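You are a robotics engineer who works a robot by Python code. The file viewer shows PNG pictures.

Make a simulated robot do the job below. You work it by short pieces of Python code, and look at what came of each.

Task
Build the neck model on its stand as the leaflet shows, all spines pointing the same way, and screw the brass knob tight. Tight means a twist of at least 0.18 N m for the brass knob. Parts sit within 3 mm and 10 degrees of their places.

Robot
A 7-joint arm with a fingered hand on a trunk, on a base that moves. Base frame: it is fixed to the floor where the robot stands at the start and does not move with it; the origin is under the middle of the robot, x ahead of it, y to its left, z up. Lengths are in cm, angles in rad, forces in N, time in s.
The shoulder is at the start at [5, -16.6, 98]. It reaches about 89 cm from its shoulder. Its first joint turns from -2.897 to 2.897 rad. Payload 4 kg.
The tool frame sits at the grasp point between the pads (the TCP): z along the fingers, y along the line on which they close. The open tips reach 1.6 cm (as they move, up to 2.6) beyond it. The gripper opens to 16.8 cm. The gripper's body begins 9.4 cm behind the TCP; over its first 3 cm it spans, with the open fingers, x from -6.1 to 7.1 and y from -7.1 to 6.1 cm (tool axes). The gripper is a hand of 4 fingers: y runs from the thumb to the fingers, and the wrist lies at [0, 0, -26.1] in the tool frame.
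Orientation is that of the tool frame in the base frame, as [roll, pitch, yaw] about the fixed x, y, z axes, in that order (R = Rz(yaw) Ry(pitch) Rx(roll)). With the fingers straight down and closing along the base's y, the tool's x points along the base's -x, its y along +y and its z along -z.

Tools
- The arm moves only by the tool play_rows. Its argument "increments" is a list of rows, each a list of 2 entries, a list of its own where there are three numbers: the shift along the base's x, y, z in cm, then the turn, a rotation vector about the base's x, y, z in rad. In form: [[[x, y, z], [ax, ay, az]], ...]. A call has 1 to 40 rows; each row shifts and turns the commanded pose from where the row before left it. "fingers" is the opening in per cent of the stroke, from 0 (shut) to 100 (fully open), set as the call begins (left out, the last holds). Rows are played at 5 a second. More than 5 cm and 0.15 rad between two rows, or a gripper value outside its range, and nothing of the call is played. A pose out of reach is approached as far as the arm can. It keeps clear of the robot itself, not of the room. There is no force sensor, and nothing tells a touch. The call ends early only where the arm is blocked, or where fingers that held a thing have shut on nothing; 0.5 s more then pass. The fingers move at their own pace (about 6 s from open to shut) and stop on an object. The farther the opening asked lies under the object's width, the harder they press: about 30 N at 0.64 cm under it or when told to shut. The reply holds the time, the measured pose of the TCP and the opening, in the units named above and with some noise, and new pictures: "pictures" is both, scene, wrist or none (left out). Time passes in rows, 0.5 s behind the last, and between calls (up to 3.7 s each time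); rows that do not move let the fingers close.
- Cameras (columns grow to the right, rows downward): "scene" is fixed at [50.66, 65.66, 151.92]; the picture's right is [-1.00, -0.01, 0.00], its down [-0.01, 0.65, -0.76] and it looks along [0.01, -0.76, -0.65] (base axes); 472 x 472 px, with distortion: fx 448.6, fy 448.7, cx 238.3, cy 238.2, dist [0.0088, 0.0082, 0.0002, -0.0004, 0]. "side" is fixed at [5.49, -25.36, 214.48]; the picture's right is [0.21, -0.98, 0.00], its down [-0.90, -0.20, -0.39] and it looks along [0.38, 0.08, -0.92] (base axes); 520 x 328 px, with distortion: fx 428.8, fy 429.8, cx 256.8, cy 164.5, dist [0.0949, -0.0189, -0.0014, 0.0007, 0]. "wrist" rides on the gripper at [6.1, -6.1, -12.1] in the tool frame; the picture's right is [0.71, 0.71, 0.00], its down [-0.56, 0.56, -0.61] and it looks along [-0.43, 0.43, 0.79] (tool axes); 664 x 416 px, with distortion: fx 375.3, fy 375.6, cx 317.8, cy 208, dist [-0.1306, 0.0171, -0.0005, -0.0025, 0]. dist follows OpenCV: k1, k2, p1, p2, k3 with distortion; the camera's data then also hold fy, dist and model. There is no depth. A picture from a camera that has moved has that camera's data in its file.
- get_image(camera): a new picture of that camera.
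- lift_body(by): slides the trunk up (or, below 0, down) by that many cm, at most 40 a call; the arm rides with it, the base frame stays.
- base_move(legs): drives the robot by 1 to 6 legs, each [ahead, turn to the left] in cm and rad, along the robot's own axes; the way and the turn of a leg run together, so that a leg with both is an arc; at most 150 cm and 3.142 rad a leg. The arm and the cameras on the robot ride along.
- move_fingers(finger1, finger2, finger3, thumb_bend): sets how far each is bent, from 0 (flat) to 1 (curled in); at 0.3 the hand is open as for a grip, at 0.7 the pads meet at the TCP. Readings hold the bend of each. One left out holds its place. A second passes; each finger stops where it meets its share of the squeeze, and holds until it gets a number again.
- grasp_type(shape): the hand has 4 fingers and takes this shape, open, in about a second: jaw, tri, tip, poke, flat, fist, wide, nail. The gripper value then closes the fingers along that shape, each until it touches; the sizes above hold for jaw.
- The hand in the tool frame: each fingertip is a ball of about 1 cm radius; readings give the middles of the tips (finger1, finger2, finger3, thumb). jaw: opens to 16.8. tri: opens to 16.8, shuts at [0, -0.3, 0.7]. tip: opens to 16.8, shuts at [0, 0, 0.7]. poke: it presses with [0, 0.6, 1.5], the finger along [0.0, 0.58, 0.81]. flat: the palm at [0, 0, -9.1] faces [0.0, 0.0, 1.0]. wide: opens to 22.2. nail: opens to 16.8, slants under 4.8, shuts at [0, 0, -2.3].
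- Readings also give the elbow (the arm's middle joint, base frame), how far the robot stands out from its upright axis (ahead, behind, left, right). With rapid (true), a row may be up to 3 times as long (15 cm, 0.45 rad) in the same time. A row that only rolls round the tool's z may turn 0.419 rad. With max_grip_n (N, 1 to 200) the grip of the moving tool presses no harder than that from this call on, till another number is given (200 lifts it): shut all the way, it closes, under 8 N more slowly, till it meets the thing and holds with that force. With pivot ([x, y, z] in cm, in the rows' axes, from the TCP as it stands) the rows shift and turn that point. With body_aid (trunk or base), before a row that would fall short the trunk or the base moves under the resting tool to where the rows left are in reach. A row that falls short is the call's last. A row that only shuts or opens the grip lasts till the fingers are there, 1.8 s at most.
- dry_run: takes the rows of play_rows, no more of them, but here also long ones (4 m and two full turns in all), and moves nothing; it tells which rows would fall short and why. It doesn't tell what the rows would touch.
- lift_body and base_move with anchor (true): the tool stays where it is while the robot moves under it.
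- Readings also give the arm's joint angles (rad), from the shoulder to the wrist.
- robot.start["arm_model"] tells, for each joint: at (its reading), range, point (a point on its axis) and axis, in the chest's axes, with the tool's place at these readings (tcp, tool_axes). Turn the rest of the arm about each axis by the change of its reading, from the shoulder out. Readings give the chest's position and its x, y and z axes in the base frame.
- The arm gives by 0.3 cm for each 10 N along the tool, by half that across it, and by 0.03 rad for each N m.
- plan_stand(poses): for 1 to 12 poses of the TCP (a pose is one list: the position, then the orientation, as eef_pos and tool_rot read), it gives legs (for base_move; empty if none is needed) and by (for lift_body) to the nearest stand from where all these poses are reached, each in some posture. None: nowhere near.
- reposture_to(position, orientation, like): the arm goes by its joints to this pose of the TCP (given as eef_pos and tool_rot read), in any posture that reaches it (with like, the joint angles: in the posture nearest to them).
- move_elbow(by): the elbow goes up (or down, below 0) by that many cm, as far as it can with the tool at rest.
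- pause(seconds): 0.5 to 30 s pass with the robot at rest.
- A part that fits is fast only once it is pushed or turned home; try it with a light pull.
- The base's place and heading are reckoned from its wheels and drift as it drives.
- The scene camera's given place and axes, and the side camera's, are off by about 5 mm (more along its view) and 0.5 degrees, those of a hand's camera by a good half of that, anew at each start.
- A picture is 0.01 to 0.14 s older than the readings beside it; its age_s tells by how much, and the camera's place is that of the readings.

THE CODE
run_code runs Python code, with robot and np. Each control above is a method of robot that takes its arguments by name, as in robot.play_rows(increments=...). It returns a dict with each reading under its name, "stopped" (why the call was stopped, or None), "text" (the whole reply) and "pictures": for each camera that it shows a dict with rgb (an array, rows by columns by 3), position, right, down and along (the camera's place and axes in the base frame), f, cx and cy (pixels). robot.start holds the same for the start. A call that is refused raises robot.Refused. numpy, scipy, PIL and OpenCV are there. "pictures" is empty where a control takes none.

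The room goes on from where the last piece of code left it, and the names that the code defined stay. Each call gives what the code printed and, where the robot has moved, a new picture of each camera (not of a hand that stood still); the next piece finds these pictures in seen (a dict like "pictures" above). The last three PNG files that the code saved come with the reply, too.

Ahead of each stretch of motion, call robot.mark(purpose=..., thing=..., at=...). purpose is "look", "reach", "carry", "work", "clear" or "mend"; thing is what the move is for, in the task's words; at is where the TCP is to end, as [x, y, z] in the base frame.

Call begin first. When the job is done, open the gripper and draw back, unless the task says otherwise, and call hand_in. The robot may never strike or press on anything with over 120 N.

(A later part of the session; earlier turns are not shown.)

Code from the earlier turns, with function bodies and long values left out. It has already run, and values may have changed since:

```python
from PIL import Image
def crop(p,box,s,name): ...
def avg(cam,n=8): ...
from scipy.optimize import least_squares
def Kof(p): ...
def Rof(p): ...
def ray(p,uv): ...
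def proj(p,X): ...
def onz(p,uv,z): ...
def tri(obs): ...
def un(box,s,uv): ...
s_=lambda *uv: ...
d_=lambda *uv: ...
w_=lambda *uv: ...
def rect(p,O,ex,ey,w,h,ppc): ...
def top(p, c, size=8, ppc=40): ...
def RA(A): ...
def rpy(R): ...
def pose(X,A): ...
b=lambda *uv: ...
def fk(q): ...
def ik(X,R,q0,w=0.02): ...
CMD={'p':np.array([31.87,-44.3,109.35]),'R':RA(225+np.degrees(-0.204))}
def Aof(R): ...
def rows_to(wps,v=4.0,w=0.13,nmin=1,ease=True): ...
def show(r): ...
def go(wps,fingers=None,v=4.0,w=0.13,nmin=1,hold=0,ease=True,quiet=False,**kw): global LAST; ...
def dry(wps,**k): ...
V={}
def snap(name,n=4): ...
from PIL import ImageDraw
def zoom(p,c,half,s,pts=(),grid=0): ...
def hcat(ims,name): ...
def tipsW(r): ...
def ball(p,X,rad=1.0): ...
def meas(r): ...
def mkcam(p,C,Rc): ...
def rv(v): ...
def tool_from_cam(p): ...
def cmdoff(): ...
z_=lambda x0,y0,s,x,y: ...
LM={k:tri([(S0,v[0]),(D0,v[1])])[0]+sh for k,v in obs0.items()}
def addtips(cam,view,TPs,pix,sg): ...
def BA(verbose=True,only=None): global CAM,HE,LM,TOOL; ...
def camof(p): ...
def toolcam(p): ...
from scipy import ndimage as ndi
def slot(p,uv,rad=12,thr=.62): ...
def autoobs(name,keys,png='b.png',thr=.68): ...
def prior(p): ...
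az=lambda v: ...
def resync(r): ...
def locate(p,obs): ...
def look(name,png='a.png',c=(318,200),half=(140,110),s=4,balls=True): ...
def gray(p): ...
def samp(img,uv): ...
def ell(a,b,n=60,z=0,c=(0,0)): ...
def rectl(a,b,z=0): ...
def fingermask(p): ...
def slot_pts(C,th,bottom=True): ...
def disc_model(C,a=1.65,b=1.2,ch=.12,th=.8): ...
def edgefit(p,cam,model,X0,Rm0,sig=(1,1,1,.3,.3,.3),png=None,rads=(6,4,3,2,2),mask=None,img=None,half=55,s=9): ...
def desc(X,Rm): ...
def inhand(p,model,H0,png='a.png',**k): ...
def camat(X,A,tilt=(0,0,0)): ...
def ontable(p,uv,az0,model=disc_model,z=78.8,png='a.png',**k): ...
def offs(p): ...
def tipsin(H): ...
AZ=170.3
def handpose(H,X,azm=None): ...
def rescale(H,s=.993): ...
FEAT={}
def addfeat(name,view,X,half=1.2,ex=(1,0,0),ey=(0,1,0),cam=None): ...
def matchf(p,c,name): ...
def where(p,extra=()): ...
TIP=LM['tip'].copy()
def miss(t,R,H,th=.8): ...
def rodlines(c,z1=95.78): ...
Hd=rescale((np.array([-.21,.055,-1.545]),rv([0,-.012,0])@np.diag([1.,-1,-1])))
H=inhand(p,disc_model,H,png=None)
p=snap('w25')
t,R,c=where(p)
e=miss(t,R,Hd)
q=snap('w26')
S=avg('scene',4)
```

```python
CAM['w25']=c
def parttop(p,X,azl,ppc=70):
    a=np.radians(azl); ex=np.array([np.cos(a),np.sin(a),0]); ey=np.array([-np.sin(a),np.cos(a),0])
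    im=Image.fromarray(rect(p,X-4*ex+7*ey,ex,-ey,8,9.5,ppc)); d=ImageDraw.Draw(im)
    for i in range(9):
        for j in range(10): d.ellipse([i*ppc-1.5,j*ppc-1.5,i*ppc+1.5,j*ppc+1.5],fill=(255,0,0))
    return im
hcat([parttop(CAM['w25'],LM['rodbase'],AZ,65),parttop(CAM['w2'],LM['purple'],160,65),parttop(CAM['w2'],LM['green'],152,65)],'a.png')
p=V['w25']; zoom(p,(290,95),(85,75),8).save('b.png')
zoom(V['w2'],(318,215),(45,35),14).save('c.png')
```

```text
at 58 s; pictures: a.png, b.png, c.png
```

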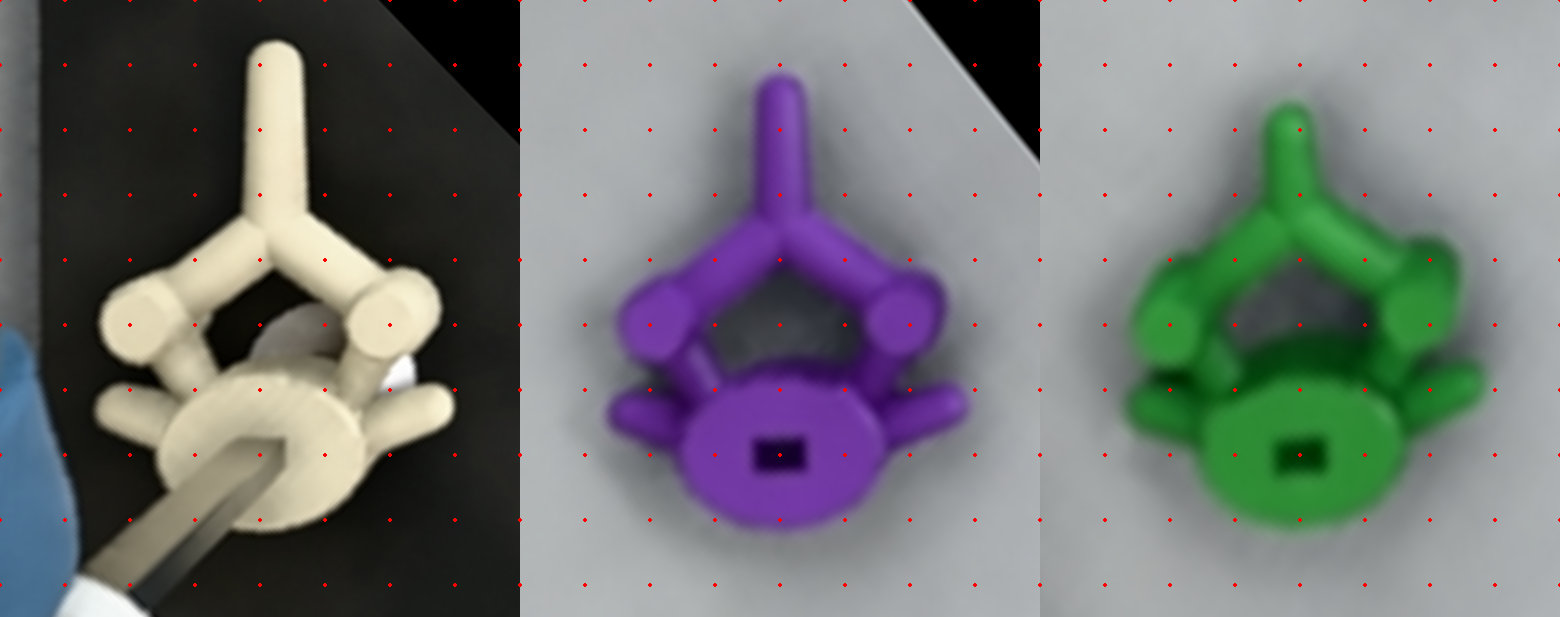

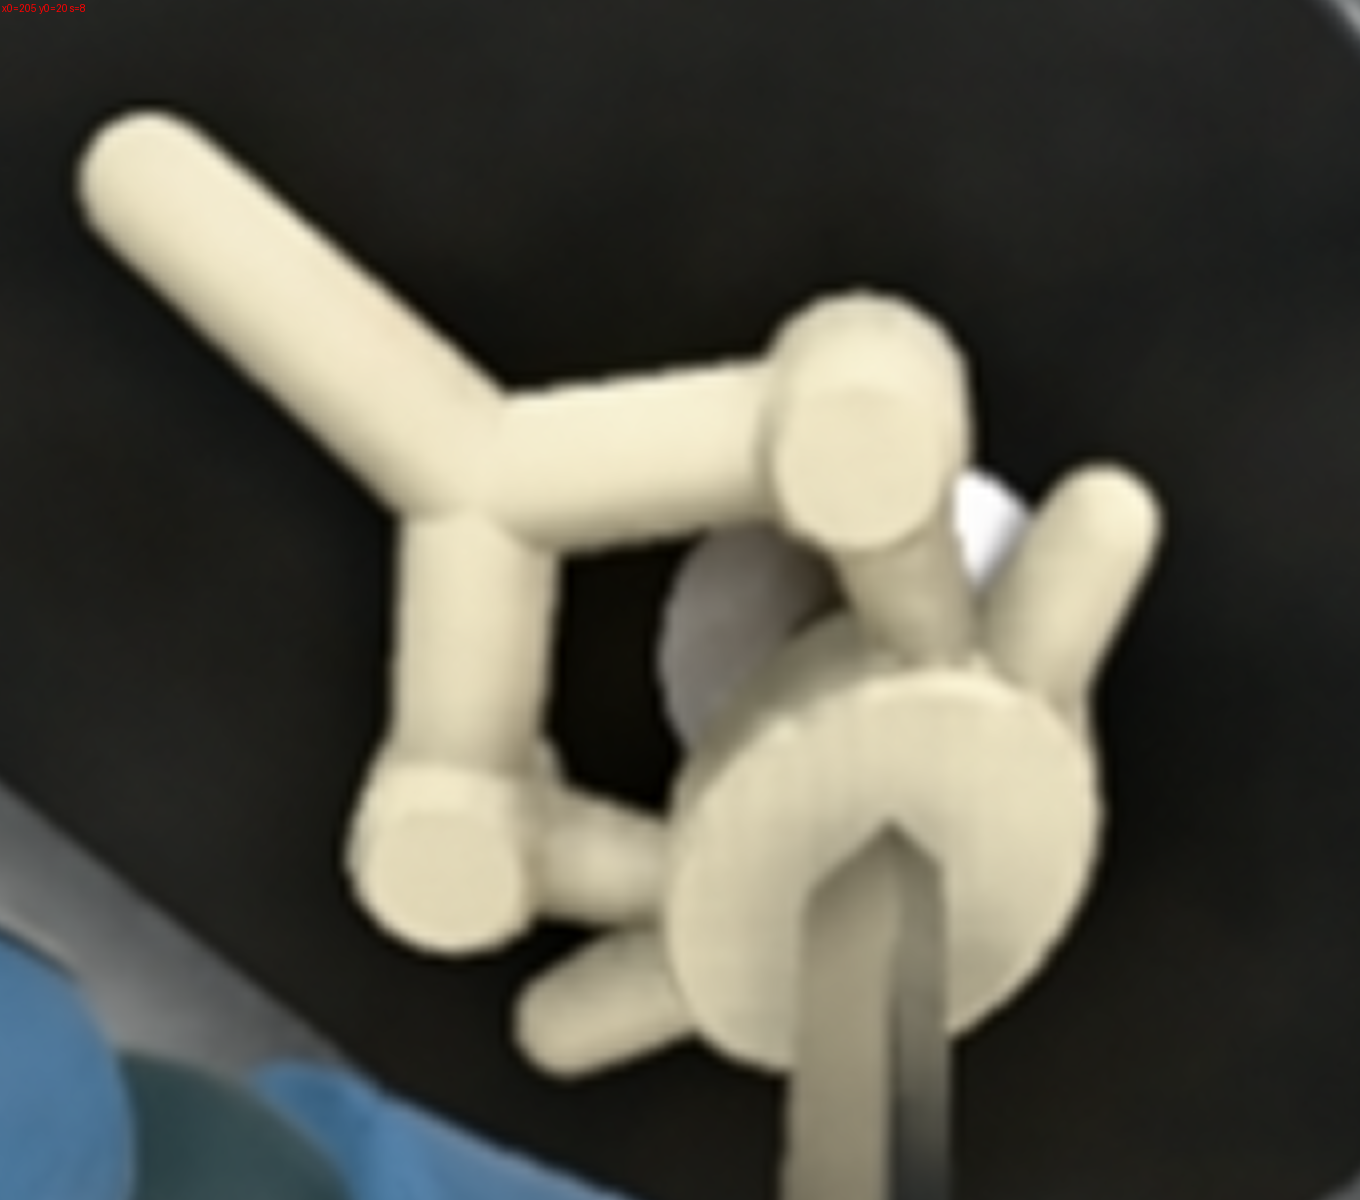

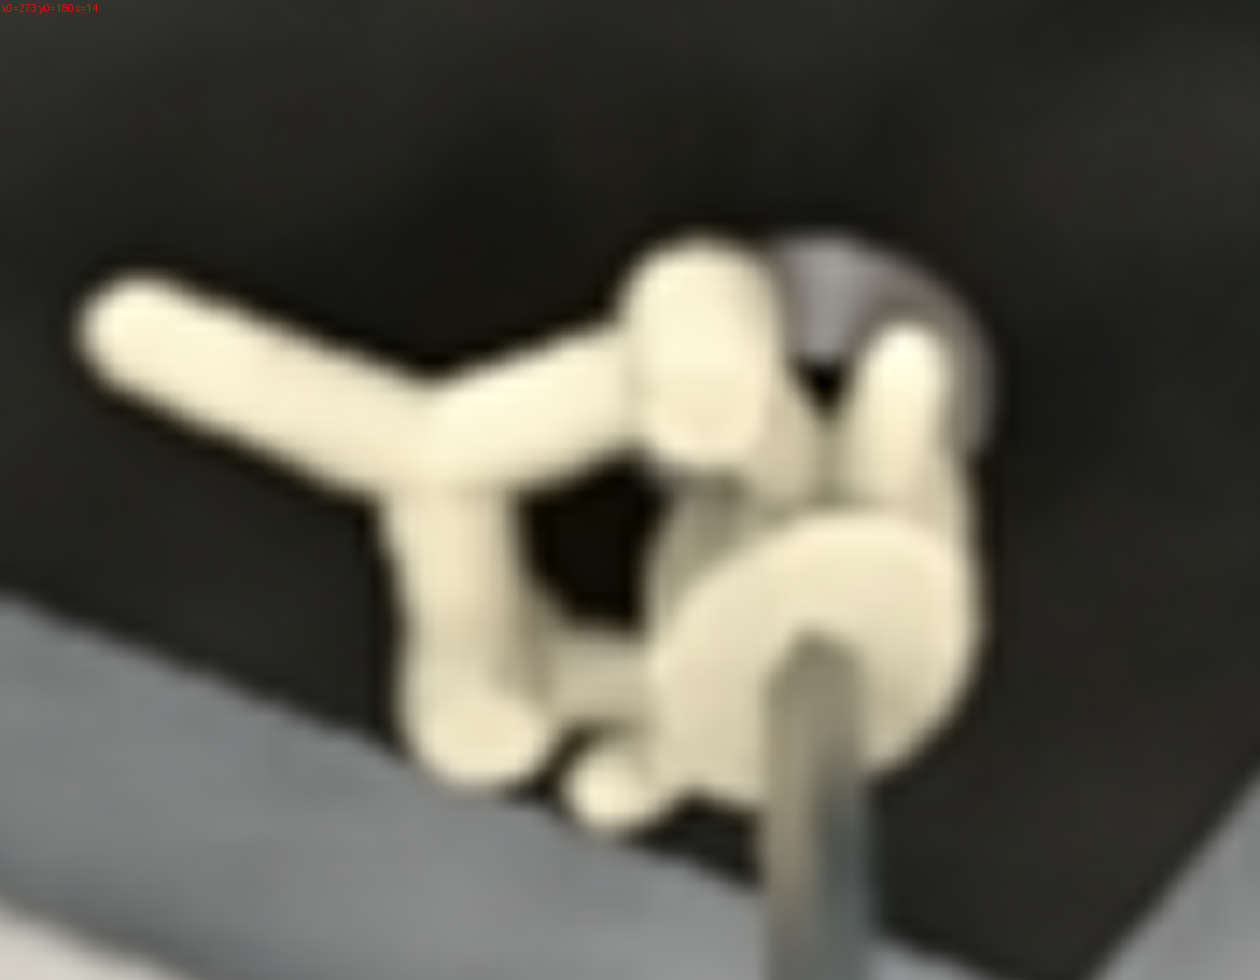

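```python
r=robot.grasp_type(shape='jaw')
def dirv(a): return np.array([np.cos(np.radians(a)),np.sin(np.radians(a)),0])
OFF=np.array([.05,.03,.08])
g=LM['purple']+1.2*dirv(160+90)-OFF
robot.mark(purpose='reach',thing='purple vertebra',at=[float(g[0]),float(g[1]),79.8])
r=go([(np.r_[CMD['p'][:2],97],212),([68,-2.8,100.3],203),([60,-5,98],182),(np.r_[g[:2]+[.8,0],88],163),(np.r_[g[:2],83.5],160)],fingers=36,v=3.5)
p=look('w27',c=(318,160),half=(140,110),s=5,balls=False)
```

```text
t 61.8 stop None pos [52.61, -6.43, 83.65] err [-0.02 -0.05  0.15] rerr [-0.003  0.002 -0.001] A 159.9 w 5.96
  q [0.421, -1.354, 0.155, 2.384, 0.002, 0.606, 0.293] chestz 105.96 tips [[3.93, 0.09, 0.74], [0.03, 3.99, 0.71], [-3.97, -0.04, 0.7], [0.0, -3.99, 0.73]] bend [0.56, 0.56, 0.56, 0.56]
at 62 s; pictures: scene, wrist, side, a.png
```

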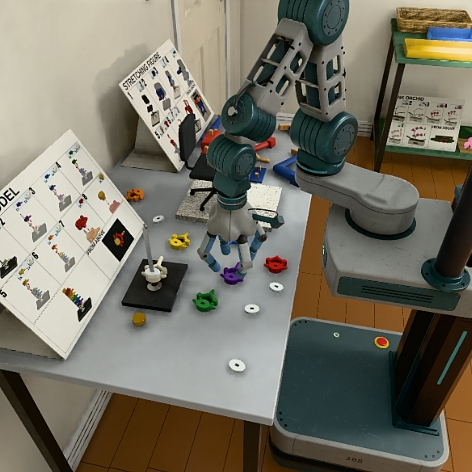

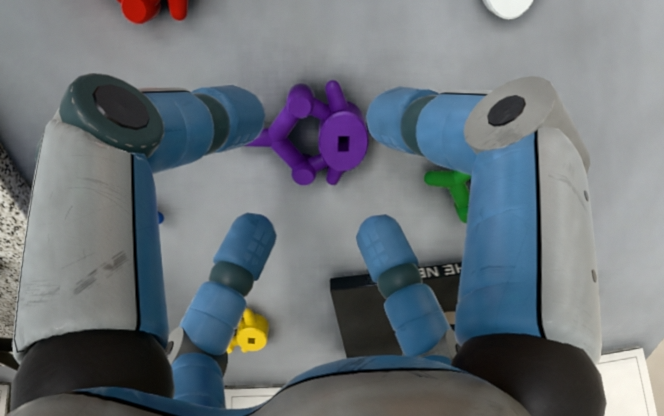

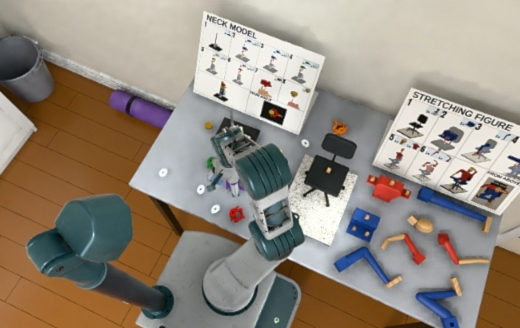

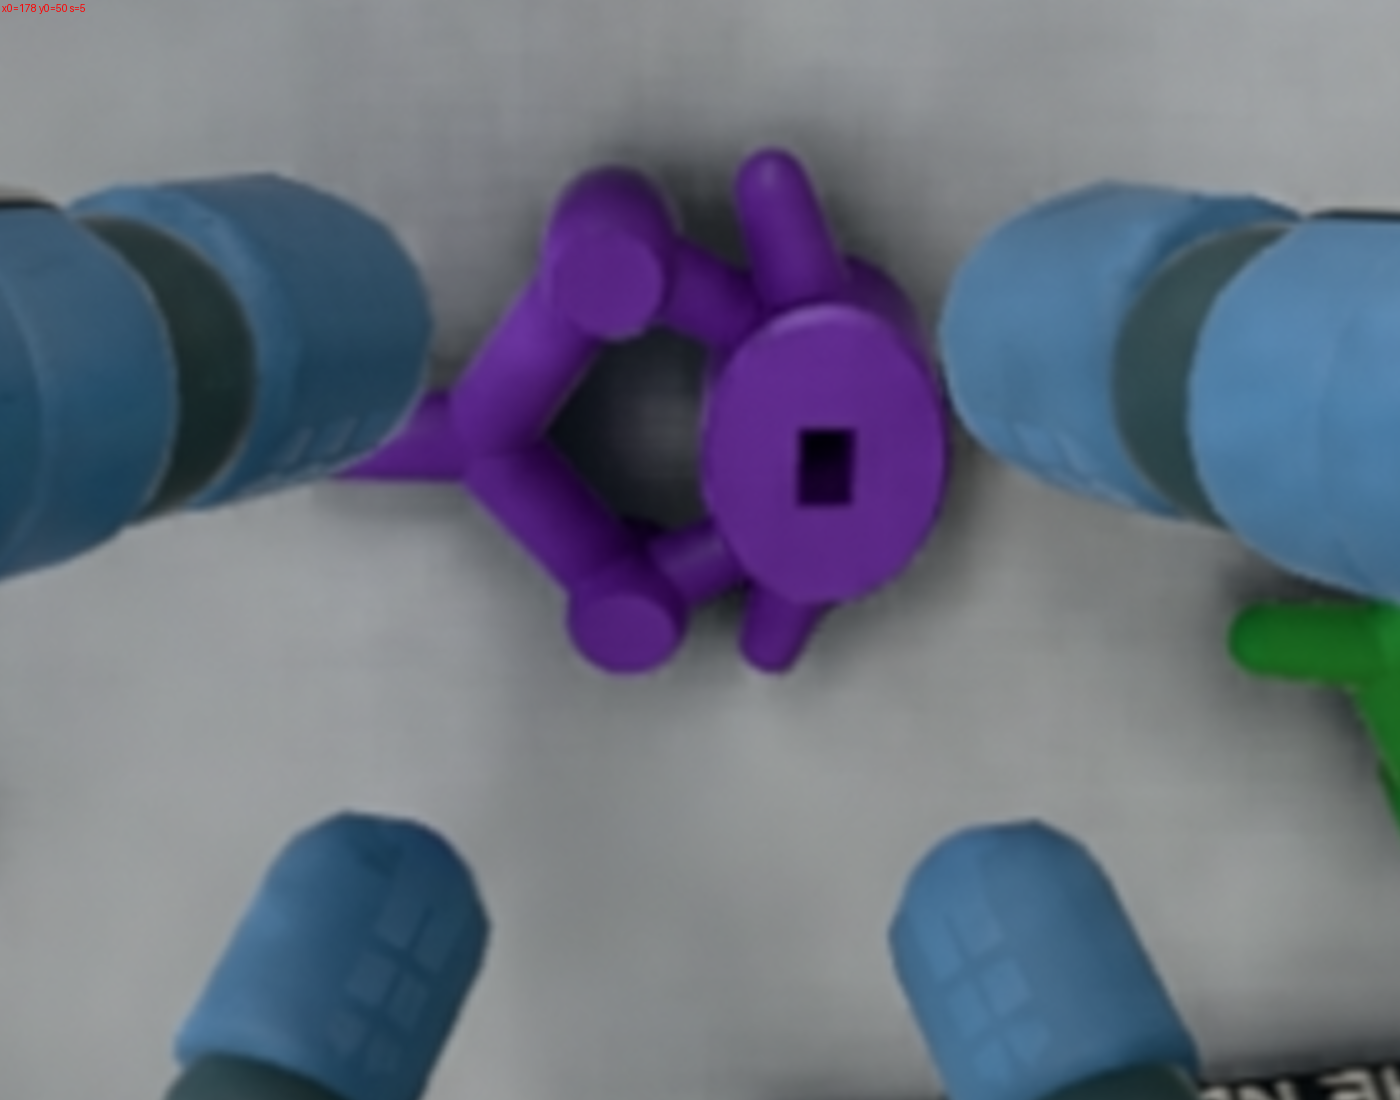

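```python
VP=dict(a=1.6,b=1.2,px=1.9,py=2.0,pr=.5,pz=0.,tx=2.45,ty=.55,tr=.33,lr=.45,ly=3.4,zm=-.75)
def vert_model(C,q=None):
    q=q or VP
    P,T=slot_pts(C,1.5,False)
    for t in np.linspace(0,2*np.pi,80,endpoint=False):
        tan=np.array([-q['a']*np.sin(t),q['b']*np.cos(t),0]); P.append(np.array([q['a']*np.cos(t),q['b']*np.sin(t),0]));T.append(tan/np.linalg.norm(tan))
    for sx in (-1,1):
        for t in np.linspace(0,2*np.pi,28,endpoint=False):
            n=np.array([np.cos(t),np.sin(t),0]); v=C-[sx*1.9,2,0]
            if n@v<-.35*np.linalg.norm(v[:2]): P.append(np.array([sx*q['px'],q['py'],q['pz']])+q['pr']*n);T.append(np.array([-n[1],n[0],0]))
        # ball end of the transverse process
        E=np.array([sx*q['tx'],q['ty'],q['zm']]); v=C-[sx*2.45,.55,-.75];v/=np.linalg.norm(v); ax=np.array([sx*.95,.3,0]); e1=ax-v*(ax@v);e1/=np.linalg.norm(e1);e2=np.cross(v,e1)
        for t in np.linspace(-1.5,1.5,13): P.append(E+q['tr']*(np.cos(t)*e1+np.sin(t)*e2));T.append(-np.sin(t)*e1+np.cos(t)*e2)
        a=np.array([sx*1.9,2.0,q['zm']]);b=np.array([0,q['ly'],q['zm']]);d=(b-a)/np.linalg.norm(b-a)
        for s in np.linspace(.45,.75,7):
            E=a+(b-a)*s; n=np.cross(d,C-E);n/=np.linalg.norm(n)
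            for sg in(-1,1): P.append(E+sg*q['lr']*n);T.append(d)
    return np.array(P),np.array(T)
def fingermask(p):
    f=p['f32']; m=(f[...,2]>1.25*f[...,0])&(f[...,2]-f[...,0]>18)&(f[...,1]>f[...,0]*1.1)&(f[...,2]>f[...,1]); return ndi.binary_dilation(m,iterations=2).astype(float)
p=V['w27']; p['contact']=True; c=camof(p)
t,R,c=locate(p,[(LM[k],slot(p,proj(c,LM[k]),rr,.7)) for k,rr in (('purple',15),('yellow',9))]); print(t,prior(p)[0]); CAM['w27']=c; TOOL['w27']=(t,R)
X,Rm,i=edgefit(p,c,vert_model,LM['purple'],rv([0,0,np.radians(160)]),sig=(.003,.003,.001,.0001,.0001,.1),png='a.png',half=62); print(desc(X,Rm),i)
```

```text
[52.641 -6.367 83.573] [52.634 -6.408 83.578]
X [53.054 -5.203 79.503] az 161.8 normal [-0.  0.] {'n': 183, 'med': 0.38, 'sd': array([0.003, 0.003, 0.001, 0.   , 0.   , 0.002])}
at 62 s; pictures: a.png
```

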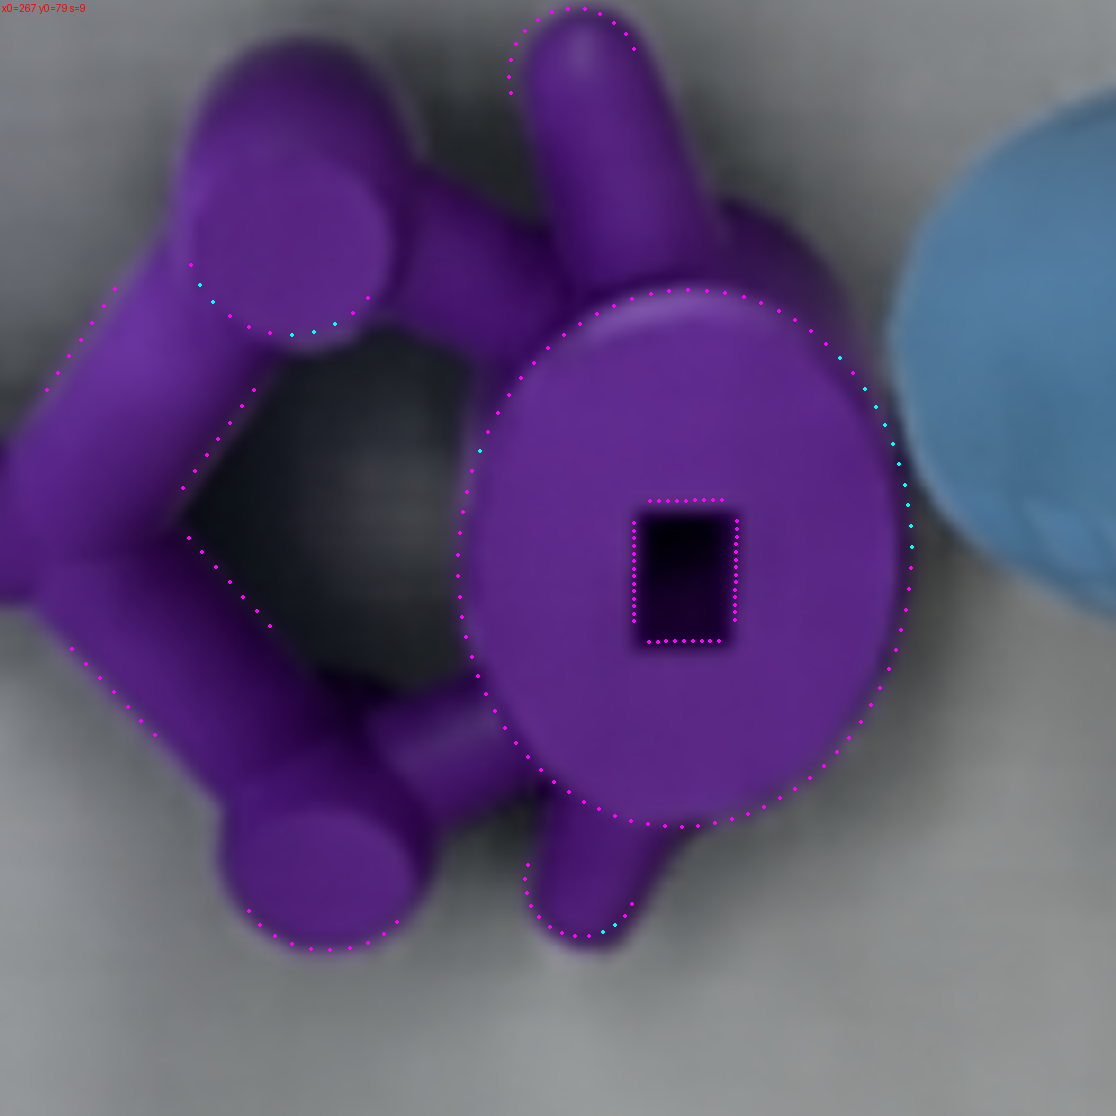

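```python
g=LM['purple']+1.2*dirv(251); d=g-t
r=go([(np.r_[CMD['p'][:2]+d[:2],79.68],161)],v=1.6)
p=snap('w28'); p['contact']=True; c=camof(p)
t,R,c=locate(p,[(LM[k],u) for k,rr in (('purple',17),('yellow',9)) for u in [slot(p,proj(c,LM[k]),rr,.7)] if u is not None]); print(t,prior(p)[0],g); CAM['w28']=c; TOOL['w28']=(t,R)
r=go([(CMD['p'],161)],fingers=0,hold=2,max_grip_n=8)
q=snap('w29')
hcat([zoom(p,(318,185),(95,90),4),zoom(q,(318,185),(95,90),4)],'a.png')
```

```text
t 63.0 stop None pos [52.73, -6.54, 79.83] err [ 0.03 -0.18  0.15] rerr [0.003 0.002 0.   ] A 161.0 w 5.97
  q [0.48, -1.41, 0.312, 2.356, -0.005, 0.471, 0.274] chestz 105.95 tips [[3.93, 0.09, 0.74], [0.03, 3.99, 0.71], [-3.97, -0.04, 0.7], [0.0, -3.99, 0.73]] bend [0.56, 0.56, 0.56, 0.56]
[52.751 -6.412 79.775] [52.663 -6.507 79.791] [52.704 -6.352 79.503]
t 64.7 stop None pos [52.73, -6.52, 79.82] err [ 0.03 -0.16  0.14] rerr [0.003 0.002 0.   ] A 161.0 w 4.17
  q [0.48, -1.41, 0.312, 2.358, -0.007, 0.471, 0.274] chestz 105.95 tips [[2.95, 0.04, 0.56], [0.03, 2.95, 0.6], [-2.82, -0.02, 0.59], [0.03, -2.83, 0.67]] bend [0.6, 0.6, 0.61, 0.6]
at 65 s; pictures: scene, wrist, side, a.png
```

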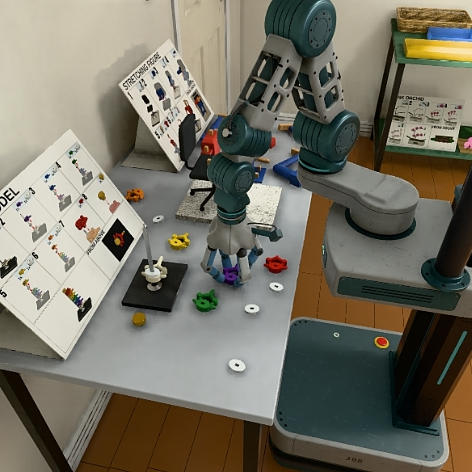

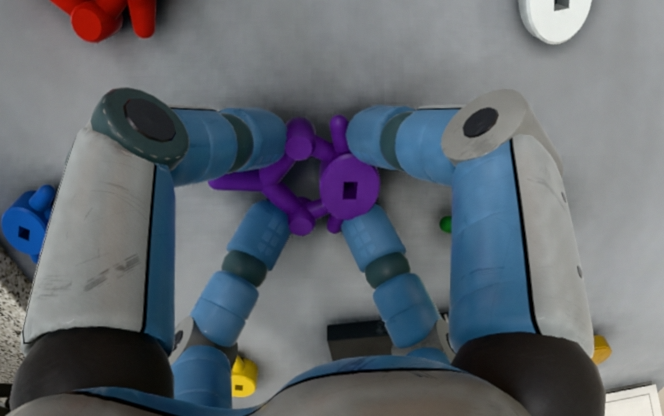

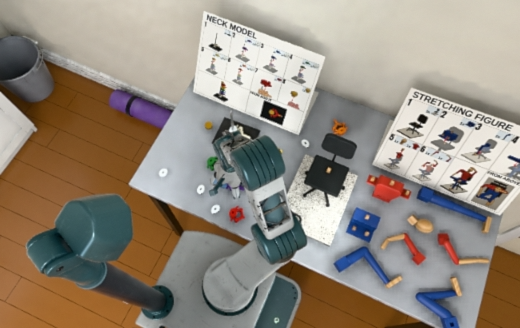

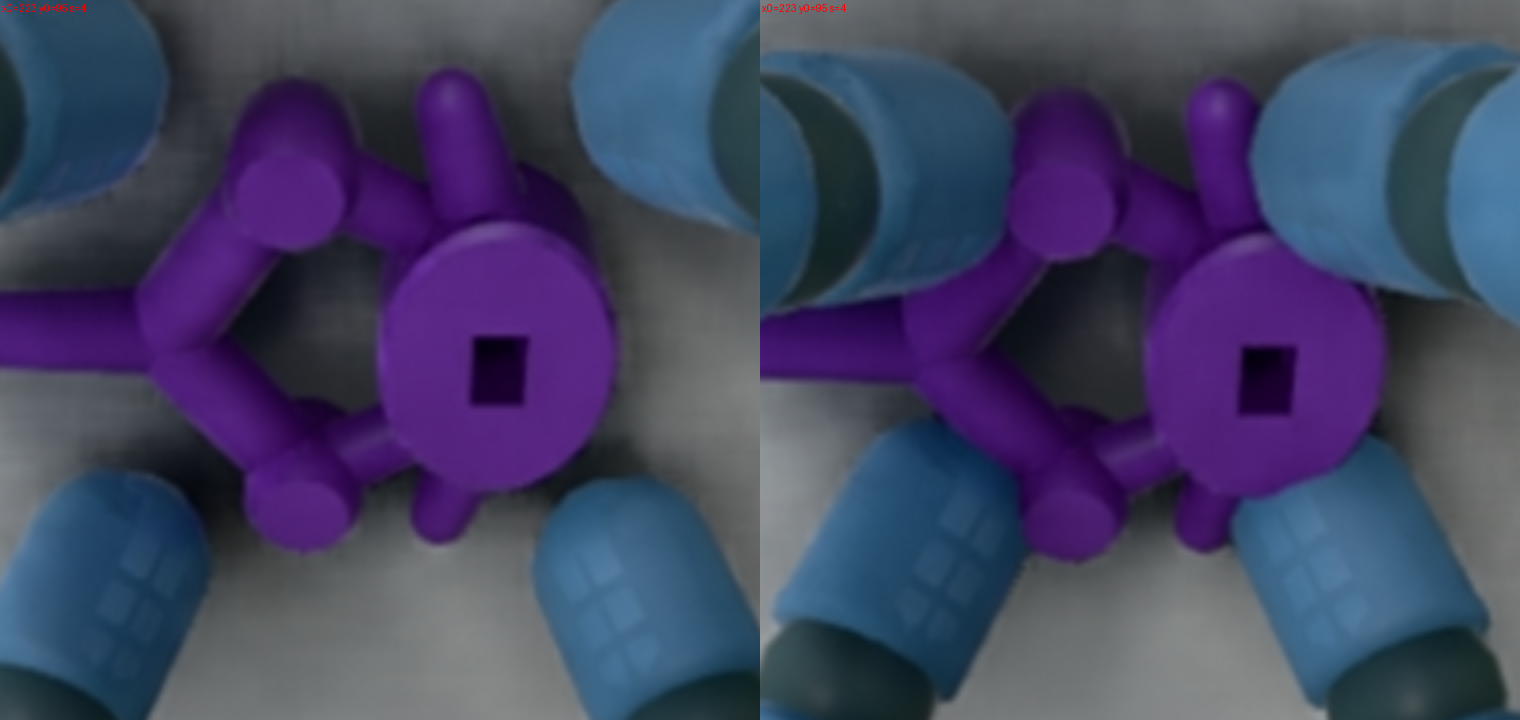

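```python
robot.mark(purpose='carry',thing='purple vertebra',at=[69.8,-3.7,88.6])
r=go([(CMD['p']+[0,0,2.5],161)],v=.9)
p=snap('w30')
hcat([zoom(V['w29'],(318,185),(95,90),4),zoom(p,(318,185),(95,90),4)],'a.png')
for v in ('w28','w29','w30'): print(slot(V[v],(349,189),16,.7))
```

```text
t 65.8 stop None pos [52.66, -6.43, 82.34] err [-0.04 -0.07  0.16] rerr [ 0.007  0.002 -0.002] A 160.9 w 4.17
  q [0.48, -1.41, 0.225, 2.353, -0.007, 0.56, 0.274] chestz 105.95 tips [[2.95, 0.04, 0.56], [0.03, 2.95, 0.6], [-2.82, -0.02, 0.59], [0.03, -2.83, 0.67]] bend [0.6, 0.6, 0.61, 0.6]
[347.53  187.617]
[349.487 189.963]
[349.524 190.042]
at 66 s; pictures: scene, wrist, side, a.png
```

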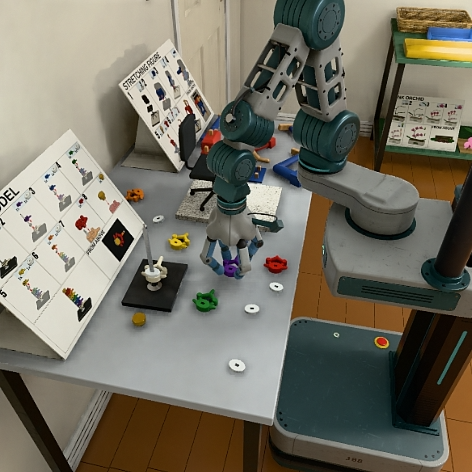

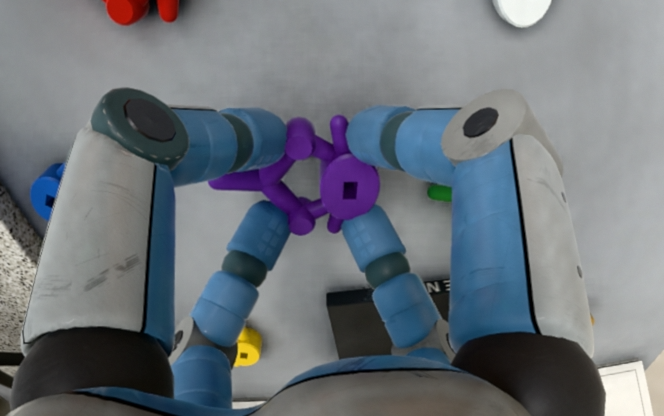

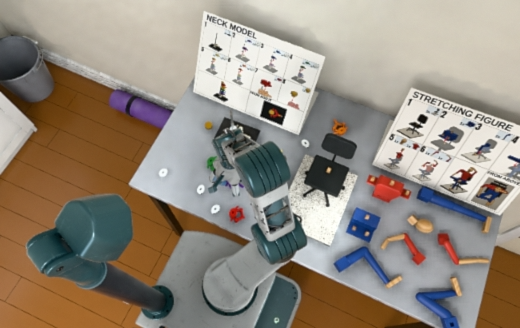

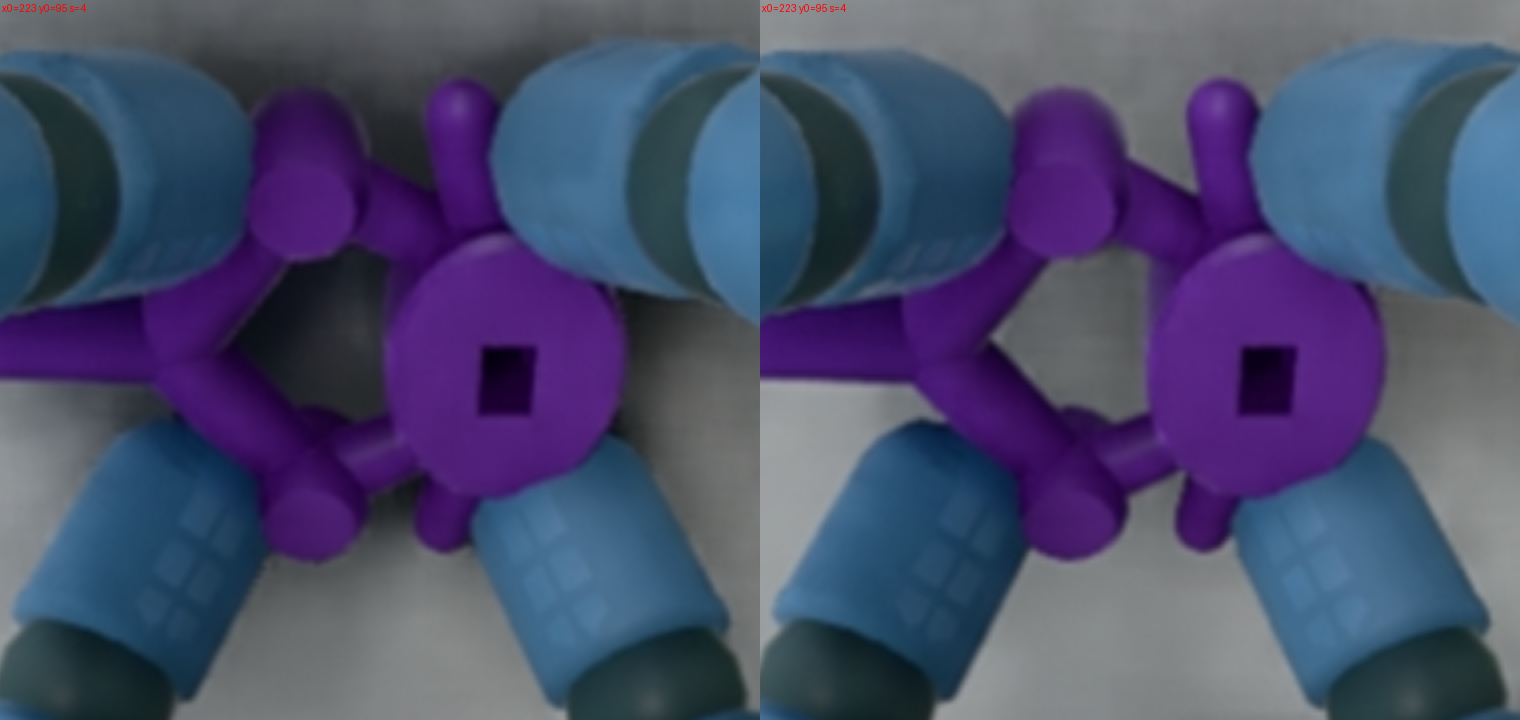

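```python
def findedges(p,cam,X,Rm,P,T,rad,m):
    g=p['f32']; U=proj(cam,X+P@Rm.T); d=proj(cam,X+(P+.01*T)@Rm.T)-U; d/=np.linalg.norm(d,axis=1)[:,None]; N=np.c_[d[:,1],-d[:,0]]
    ss=np.arange(-rad,rad+.01,.1); Q=U[:,None]+N[:,None]*ss[None,:,None]; G=0
    for k in range(3): G=G+sum(samp(g[...,k],Q+N[:,None]*.7+d[:,None]*o)-samp(g[...,k],Q-N[:,None]*.7+d[:,None]*o) for o in(-.7,0,.7))**2
    G=ndi.gaussian_filter1d(np.sqrt(G)/3,3,axis=1,mode='nearest'); j=(G*np.exp(-(ss/rad)**2*.5)).argmax(1); ar=np.arange(len(j))
    for _ in range(8): j=np.clip(j+np.sign(G[ar,np.minimum(j+1,len(ss)-1)]-G[ar,np.maximum(j-1,0)]).astype(int),0,len(ss)-1)
    E=Q[ar,j]; return E,N,(G[ar,j]>10)&(j>0)&(j<len(ss)-1)&(samp(m,E)<.1)&(samp(m,U)<.1)
keys=list(VP); v0=np.array([VP[k] for k in keys]); x=np.r_[v0,np.radians(161.)]
for it in range(3):
    D=[]
    for v in ('w27','w28'):
        Rm=rv([0,0,x[-1]]); C=Rm.T@(CAM[v]['position']-LM['purple']); P,T=vert_model(C,dict(zip(keys,x))); D.append((v,C)+findedges(V[v],CAM[v],LM['purple'],Rm,P,T,2.5,fingermask(V[v])))
    f=lambda x: np.r_[np.concatenate([((proj(CAM[v],LM['purple']+vert_model(C,dict(zip(keys,x)))[0]@rv([0,0,x[-1]]).T)-E)*N).sum(1)[ok]/.3 for v,C,E,N,ok in D]),(x[:-1]-v0)/.1]
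    s=least_squares(f,x,loss='cauchy',f_scale=1.5); x=s.x
VP=dict(zip(keys,x)); print({k:round(float(v),3) for k,v in VP.items()},np.degrees(x[-1]),np.median(np.abs(s.fun))*.3)
t,R=TOOL['w28']; H0=(R.T@(LM['purple']-t),R.T@rv([0,0,x[-1]])); print('true',H0[0],H0[1][:,0],H0[1][:,2])
for v in ('w28','w29','w30'): H=inhand(V[v],vert_model,H0,png='a.png',half=70,s=8,rads=(4,3,2,2))
t,A,tl=handpose(H,TIP+[0,0,1.5+3.5]); print(t,A,tl)
r=go([([54,-6.2,92],163),([60,-5.2,t[2]-.5],166),(t-OFF,A,tl*0)],v=3.8)
p=snap('w31'); t,R,c=where(p); H=inhand(p,vert_model,H,png=None,rads=(3,2,2)); e=miss(t,R,H,1.5)
zoom(p,(335,130),(90,110),5,rodlines(c)).save('b.png')
```

```text
{'a': 1.664, 'b': 1.185, 'px': 1.882, 'py': 1.993, 'pr': 0.524, 'pz': -0.022, 'tx': 2.491, 'ty': 0.5, 'tr': 0.337, 'lr': 0.478, 'ly': 3.381, 'zm': -0.73} 161.4052550254235 0.18977244225974665
true [0.921 0.833 0.276] [ 0.702 -0.712  0.004] [ 0.005 -0.001 -1.   ]
in tool [0.921 0.829 0.278] axis [ 0.702 -0.712  0.006] normal [ 0.008 -0.001 -1.   ] 178 0.11
in tool [0.926 0.943 0.218] axis [ 0.708 -0.706  0.006] normal [ 0.02   0.012 -1.   ] 142 0.2
in tool [0.94  0.92  0.182] axis [ 0.71  -0.705  0.003] normal [ 0.01   0.006 -1.   ] 149 0.19
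[ 69.788  -3.743 102.006] 170.50672137436794 [ 0.011  0.001 -0.   ]
t 68.5 stop None pos [69.86, -3.74, 102.01] err [0.12 0.03 0.08] rerr [ 0.001  0.    -0.002] A 170.4 w 4.2
  q [0.26, -0.929, 0.302, 1.456, -0.012, 1.384, -0.141] chestz 105.95 tips [[2.95, 0.04, 0.56], [0.03, 2.95, 0.6], [-2.93, 0.0, 0.6], [0.03, -2.83, 0.67]] bend [0.61, 0.61, 0.61, 0.6]
feat [('c4', [0.2, 0.5]), ('knob', [0.1, 0.0]), ('pillar', [-0.4, -0.3])] t [ 69.803  -3.841 101.961] prior d [ 0.011 -0.089  0.035]
in tool [0.918 0.926 0.173] axis [ 0.71  -0.704  0.001] normal [ 0.002  0.    -1.   ] 143 0.18
hole bottom - tip (long, narrow, up) [-0.057  0.109  3.45 ] az 170.1 tilt [-0.001  0.001]
at 69 s; pictures: scene, wrist, side, a.png, b.png
```

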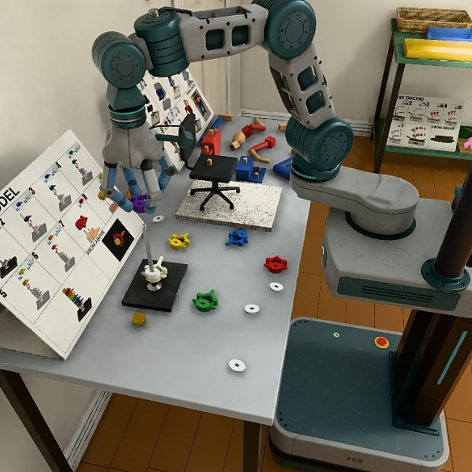

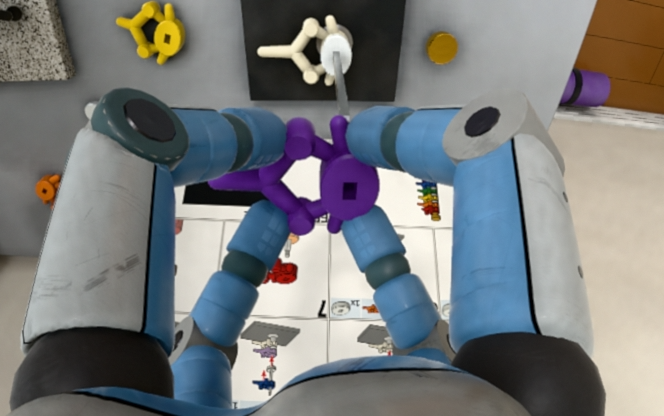

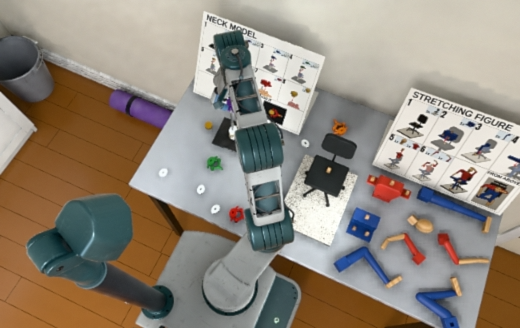

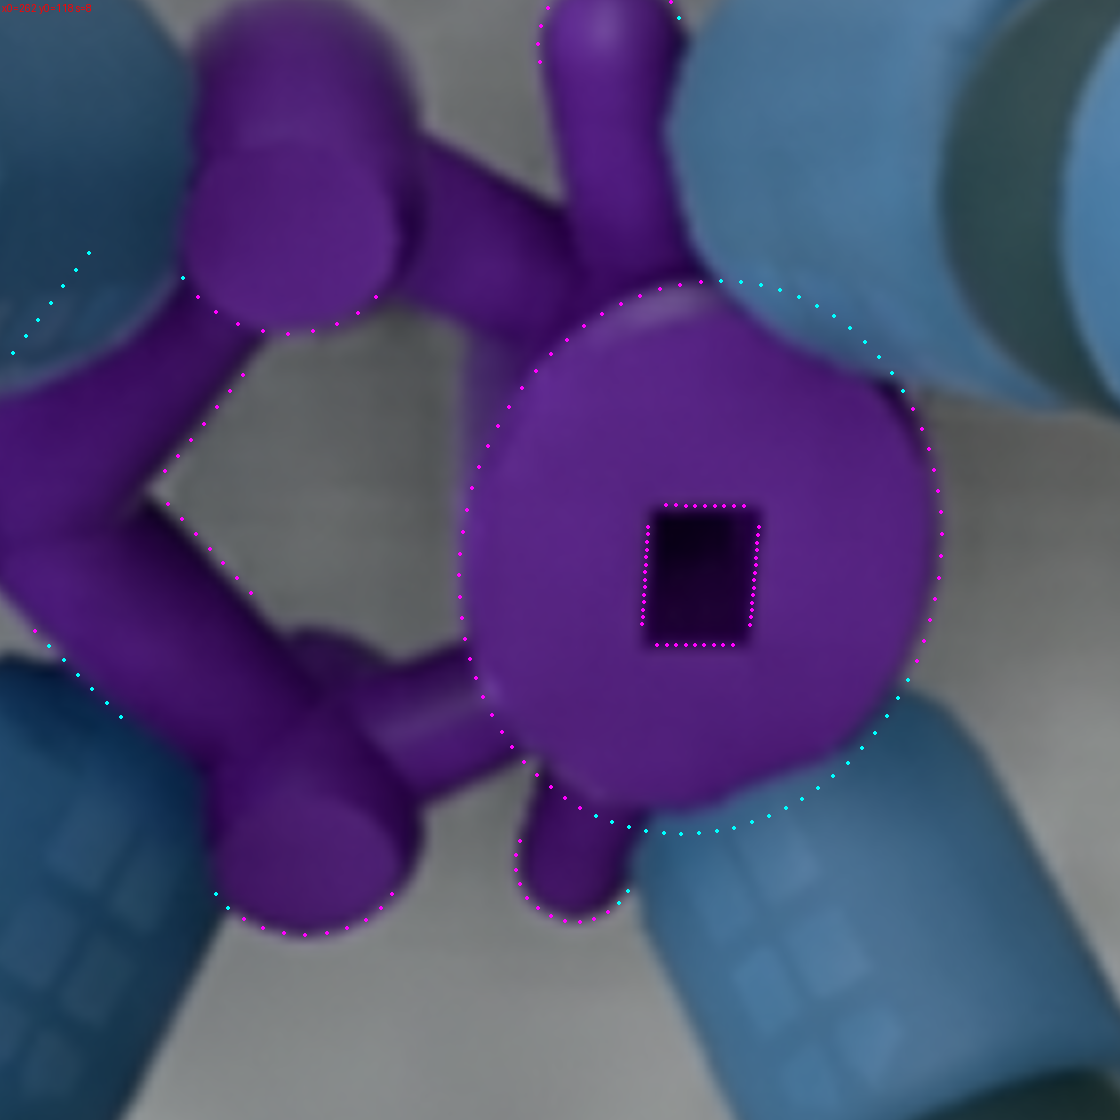

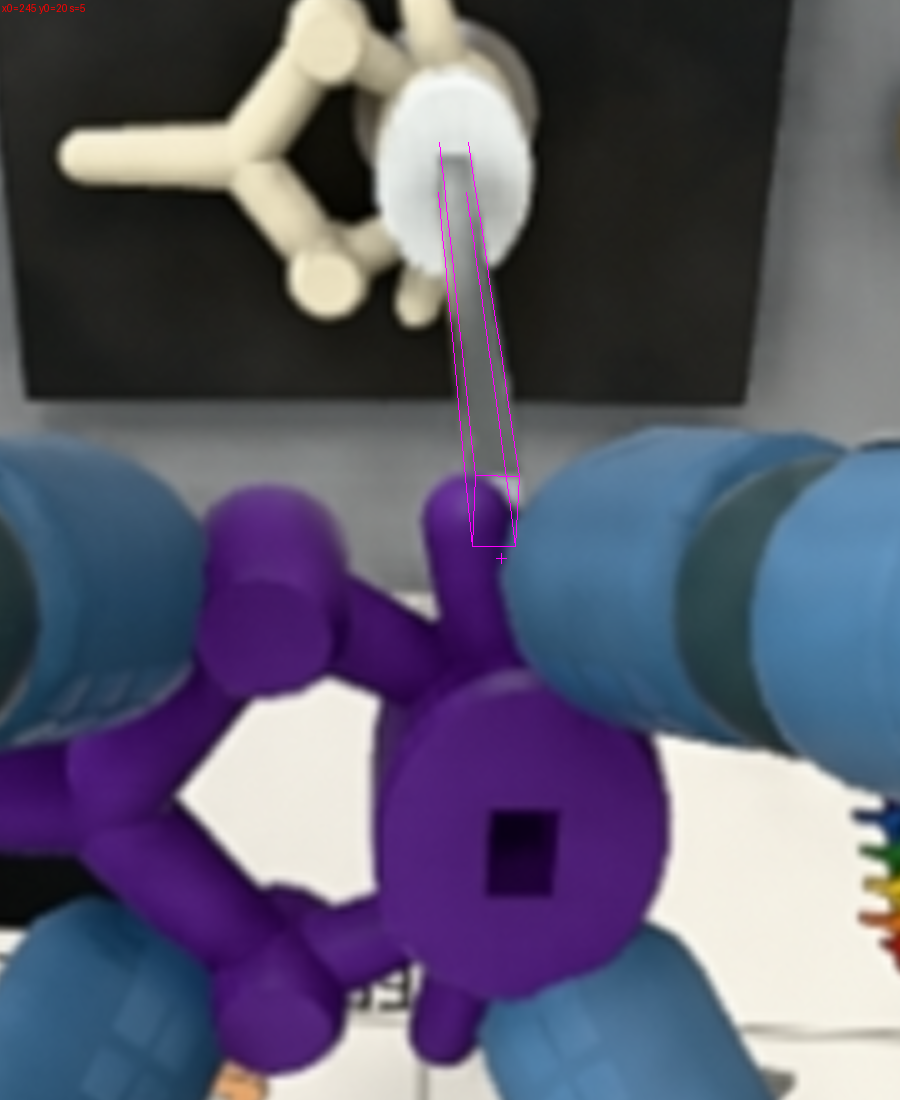

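```python
p=V['w31']
hcat([zoom(p,(343,110),18,16),zoom(p,(442,48),20,14),zoom(p,(45,188),16,12)],'a.png')
hcat([zoom(p,(250,100),12,16),zoom(p,(394,100),12,16),zoom(V['w21'],(200,35),12,16),zoom(V['w21'],(412,58),12,16)],'b.png')
```

```text
at 69 s; pictures: a.png, b.png
```

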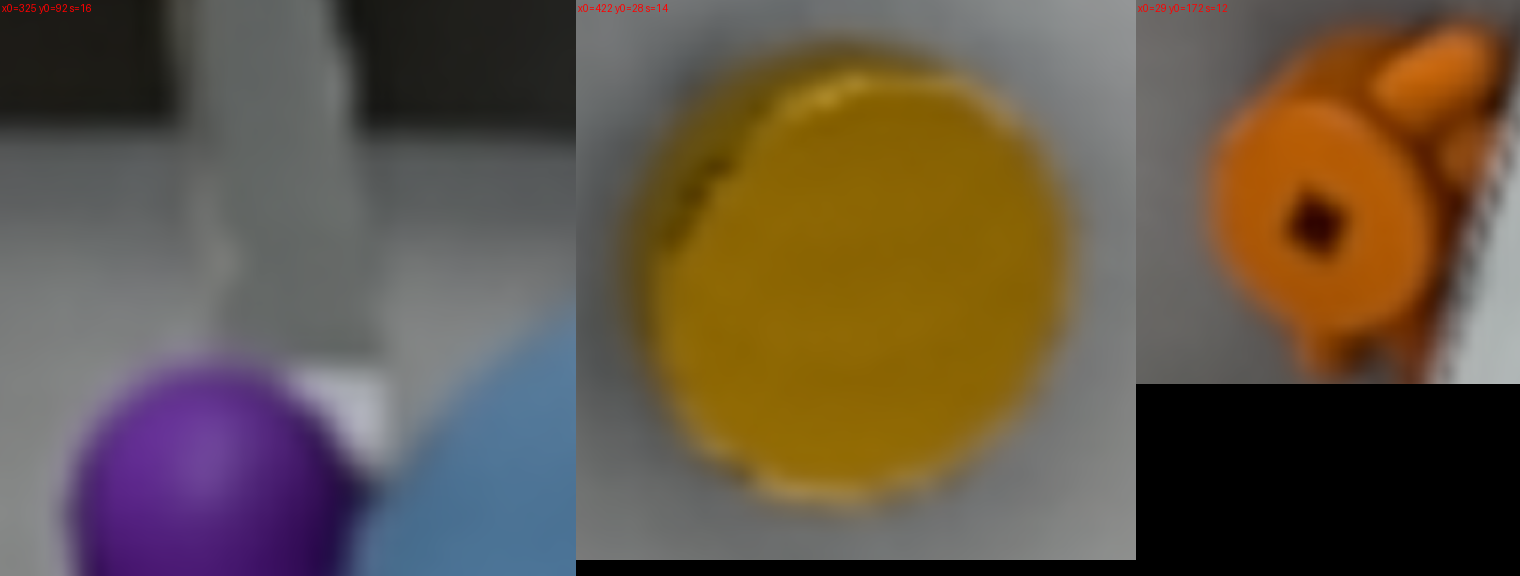

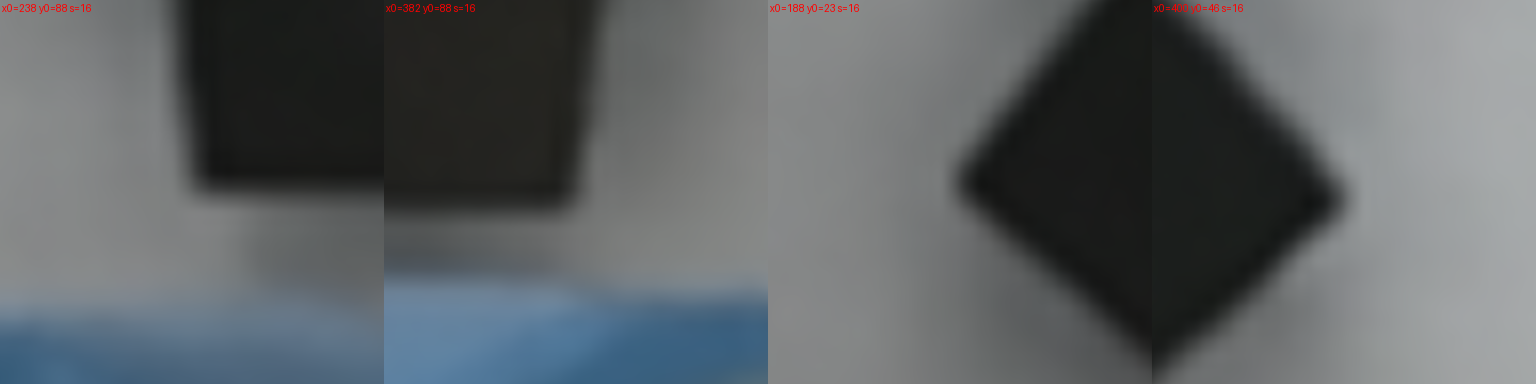

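```python
SH=onz(CAM['w21'],z_(258,40,9,599,1004),95.78)
p=V['w31']; t,R,c=where(p,[(SH,np.array(z_(325,92,16,389,369)))]); CAM['w31']=c; TOOL['w31']=(t,R)
FEAT215=dict(FEAT); FEAT={}
addfeat('c3','w31',onz(c,z_(382,88,16,580-384,215),79.295),1.0); addfeat('c4','w31',onz(c,z_(238,88,16,187,196),79.295),1.0); addfeat('knob','w31',LM['knob'],1.6)
addfeat('yellow','w31',LM['yellow'],1.0); FEAT['c2']=FEAT215['c2']; FEAT170=FEAT
print(FEAT['c3'][2],LM['c3'],FEAT['c4'][2],LM['c4']); LM['orange']=onz(c,z_(29,172,12,1316-1136,223),79.5); print(LM['orange'])
Hv=(np.array([.93,.925,.18]),H[1]); e=miss(t,R,Hv,1.5)
r=go([(CMD['p']-e+[-.04,0,.25],170.3)],v=1.2)
p=snap('w32'); t,R,c=where(p); H=inhand(p,vert_model,H,png=None,rads=(3,2,2)); e=miss(t,R,Hv,1.5)
zoom(p,(335,130),(90,110),4,rodlines(c)).save('a.png')
```

```text
feat [('c4', [0.2, 0.5]), ('knob', [0.1, 0.0]), ('pillar', [-0.4, -0.3])] t [ 69.8    -3.843 101.958] prior d [ 0.007 -0.09   0.032]
[76.47   2.529 79.295] [76.412  2.515 79.297] [ 74.121 -11.277  79.295] [ 74.065 -11.144  79.295]
[ 80.203 -39.192  79.5  ]
hole bottom - tip (long, narrow, up) [-0.045  0.103  3.44 ] az 170.2 tilt [-0.001  0.001]
t 69.9 stop None pos [69.69, -3.78, 98.91] err [ 0.02 -0.12  0.17] rerr [ 0.002 -0.001  0.002] A 170.4 w 4.2
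  q [0.279, -0.958, 0.323, 1.536, -0.005, 1.281, -0.138] chestz 105.95 tips [[2.95, 0.04, 0.56], [0.03, 2.95, 0.6], [-2.93, 0.0, 0.6], [0.03, -2.83, 0.67]] bend [0.61, 0.61, 0.61, 0.6]
feat [('knob', [-0.0, 0.1]), ('yellow', [0.1, -0.0])] t [69.732 -3.721 98.855] prior d [ 0.052  0.016 -0.011]
in tool [0.928 0.911 0.149] axis [ 0.709 -0.705 -0.002] normal [-0.002  0.    -1.   ] 141 0.19
hole bottom - tip (long, narrow, up) [ 0.041 -0.008  0.339] az 170.1 tilt [-0.002 -0.001]
at 70 s; pictures: scene, wrist, side, a.png
```

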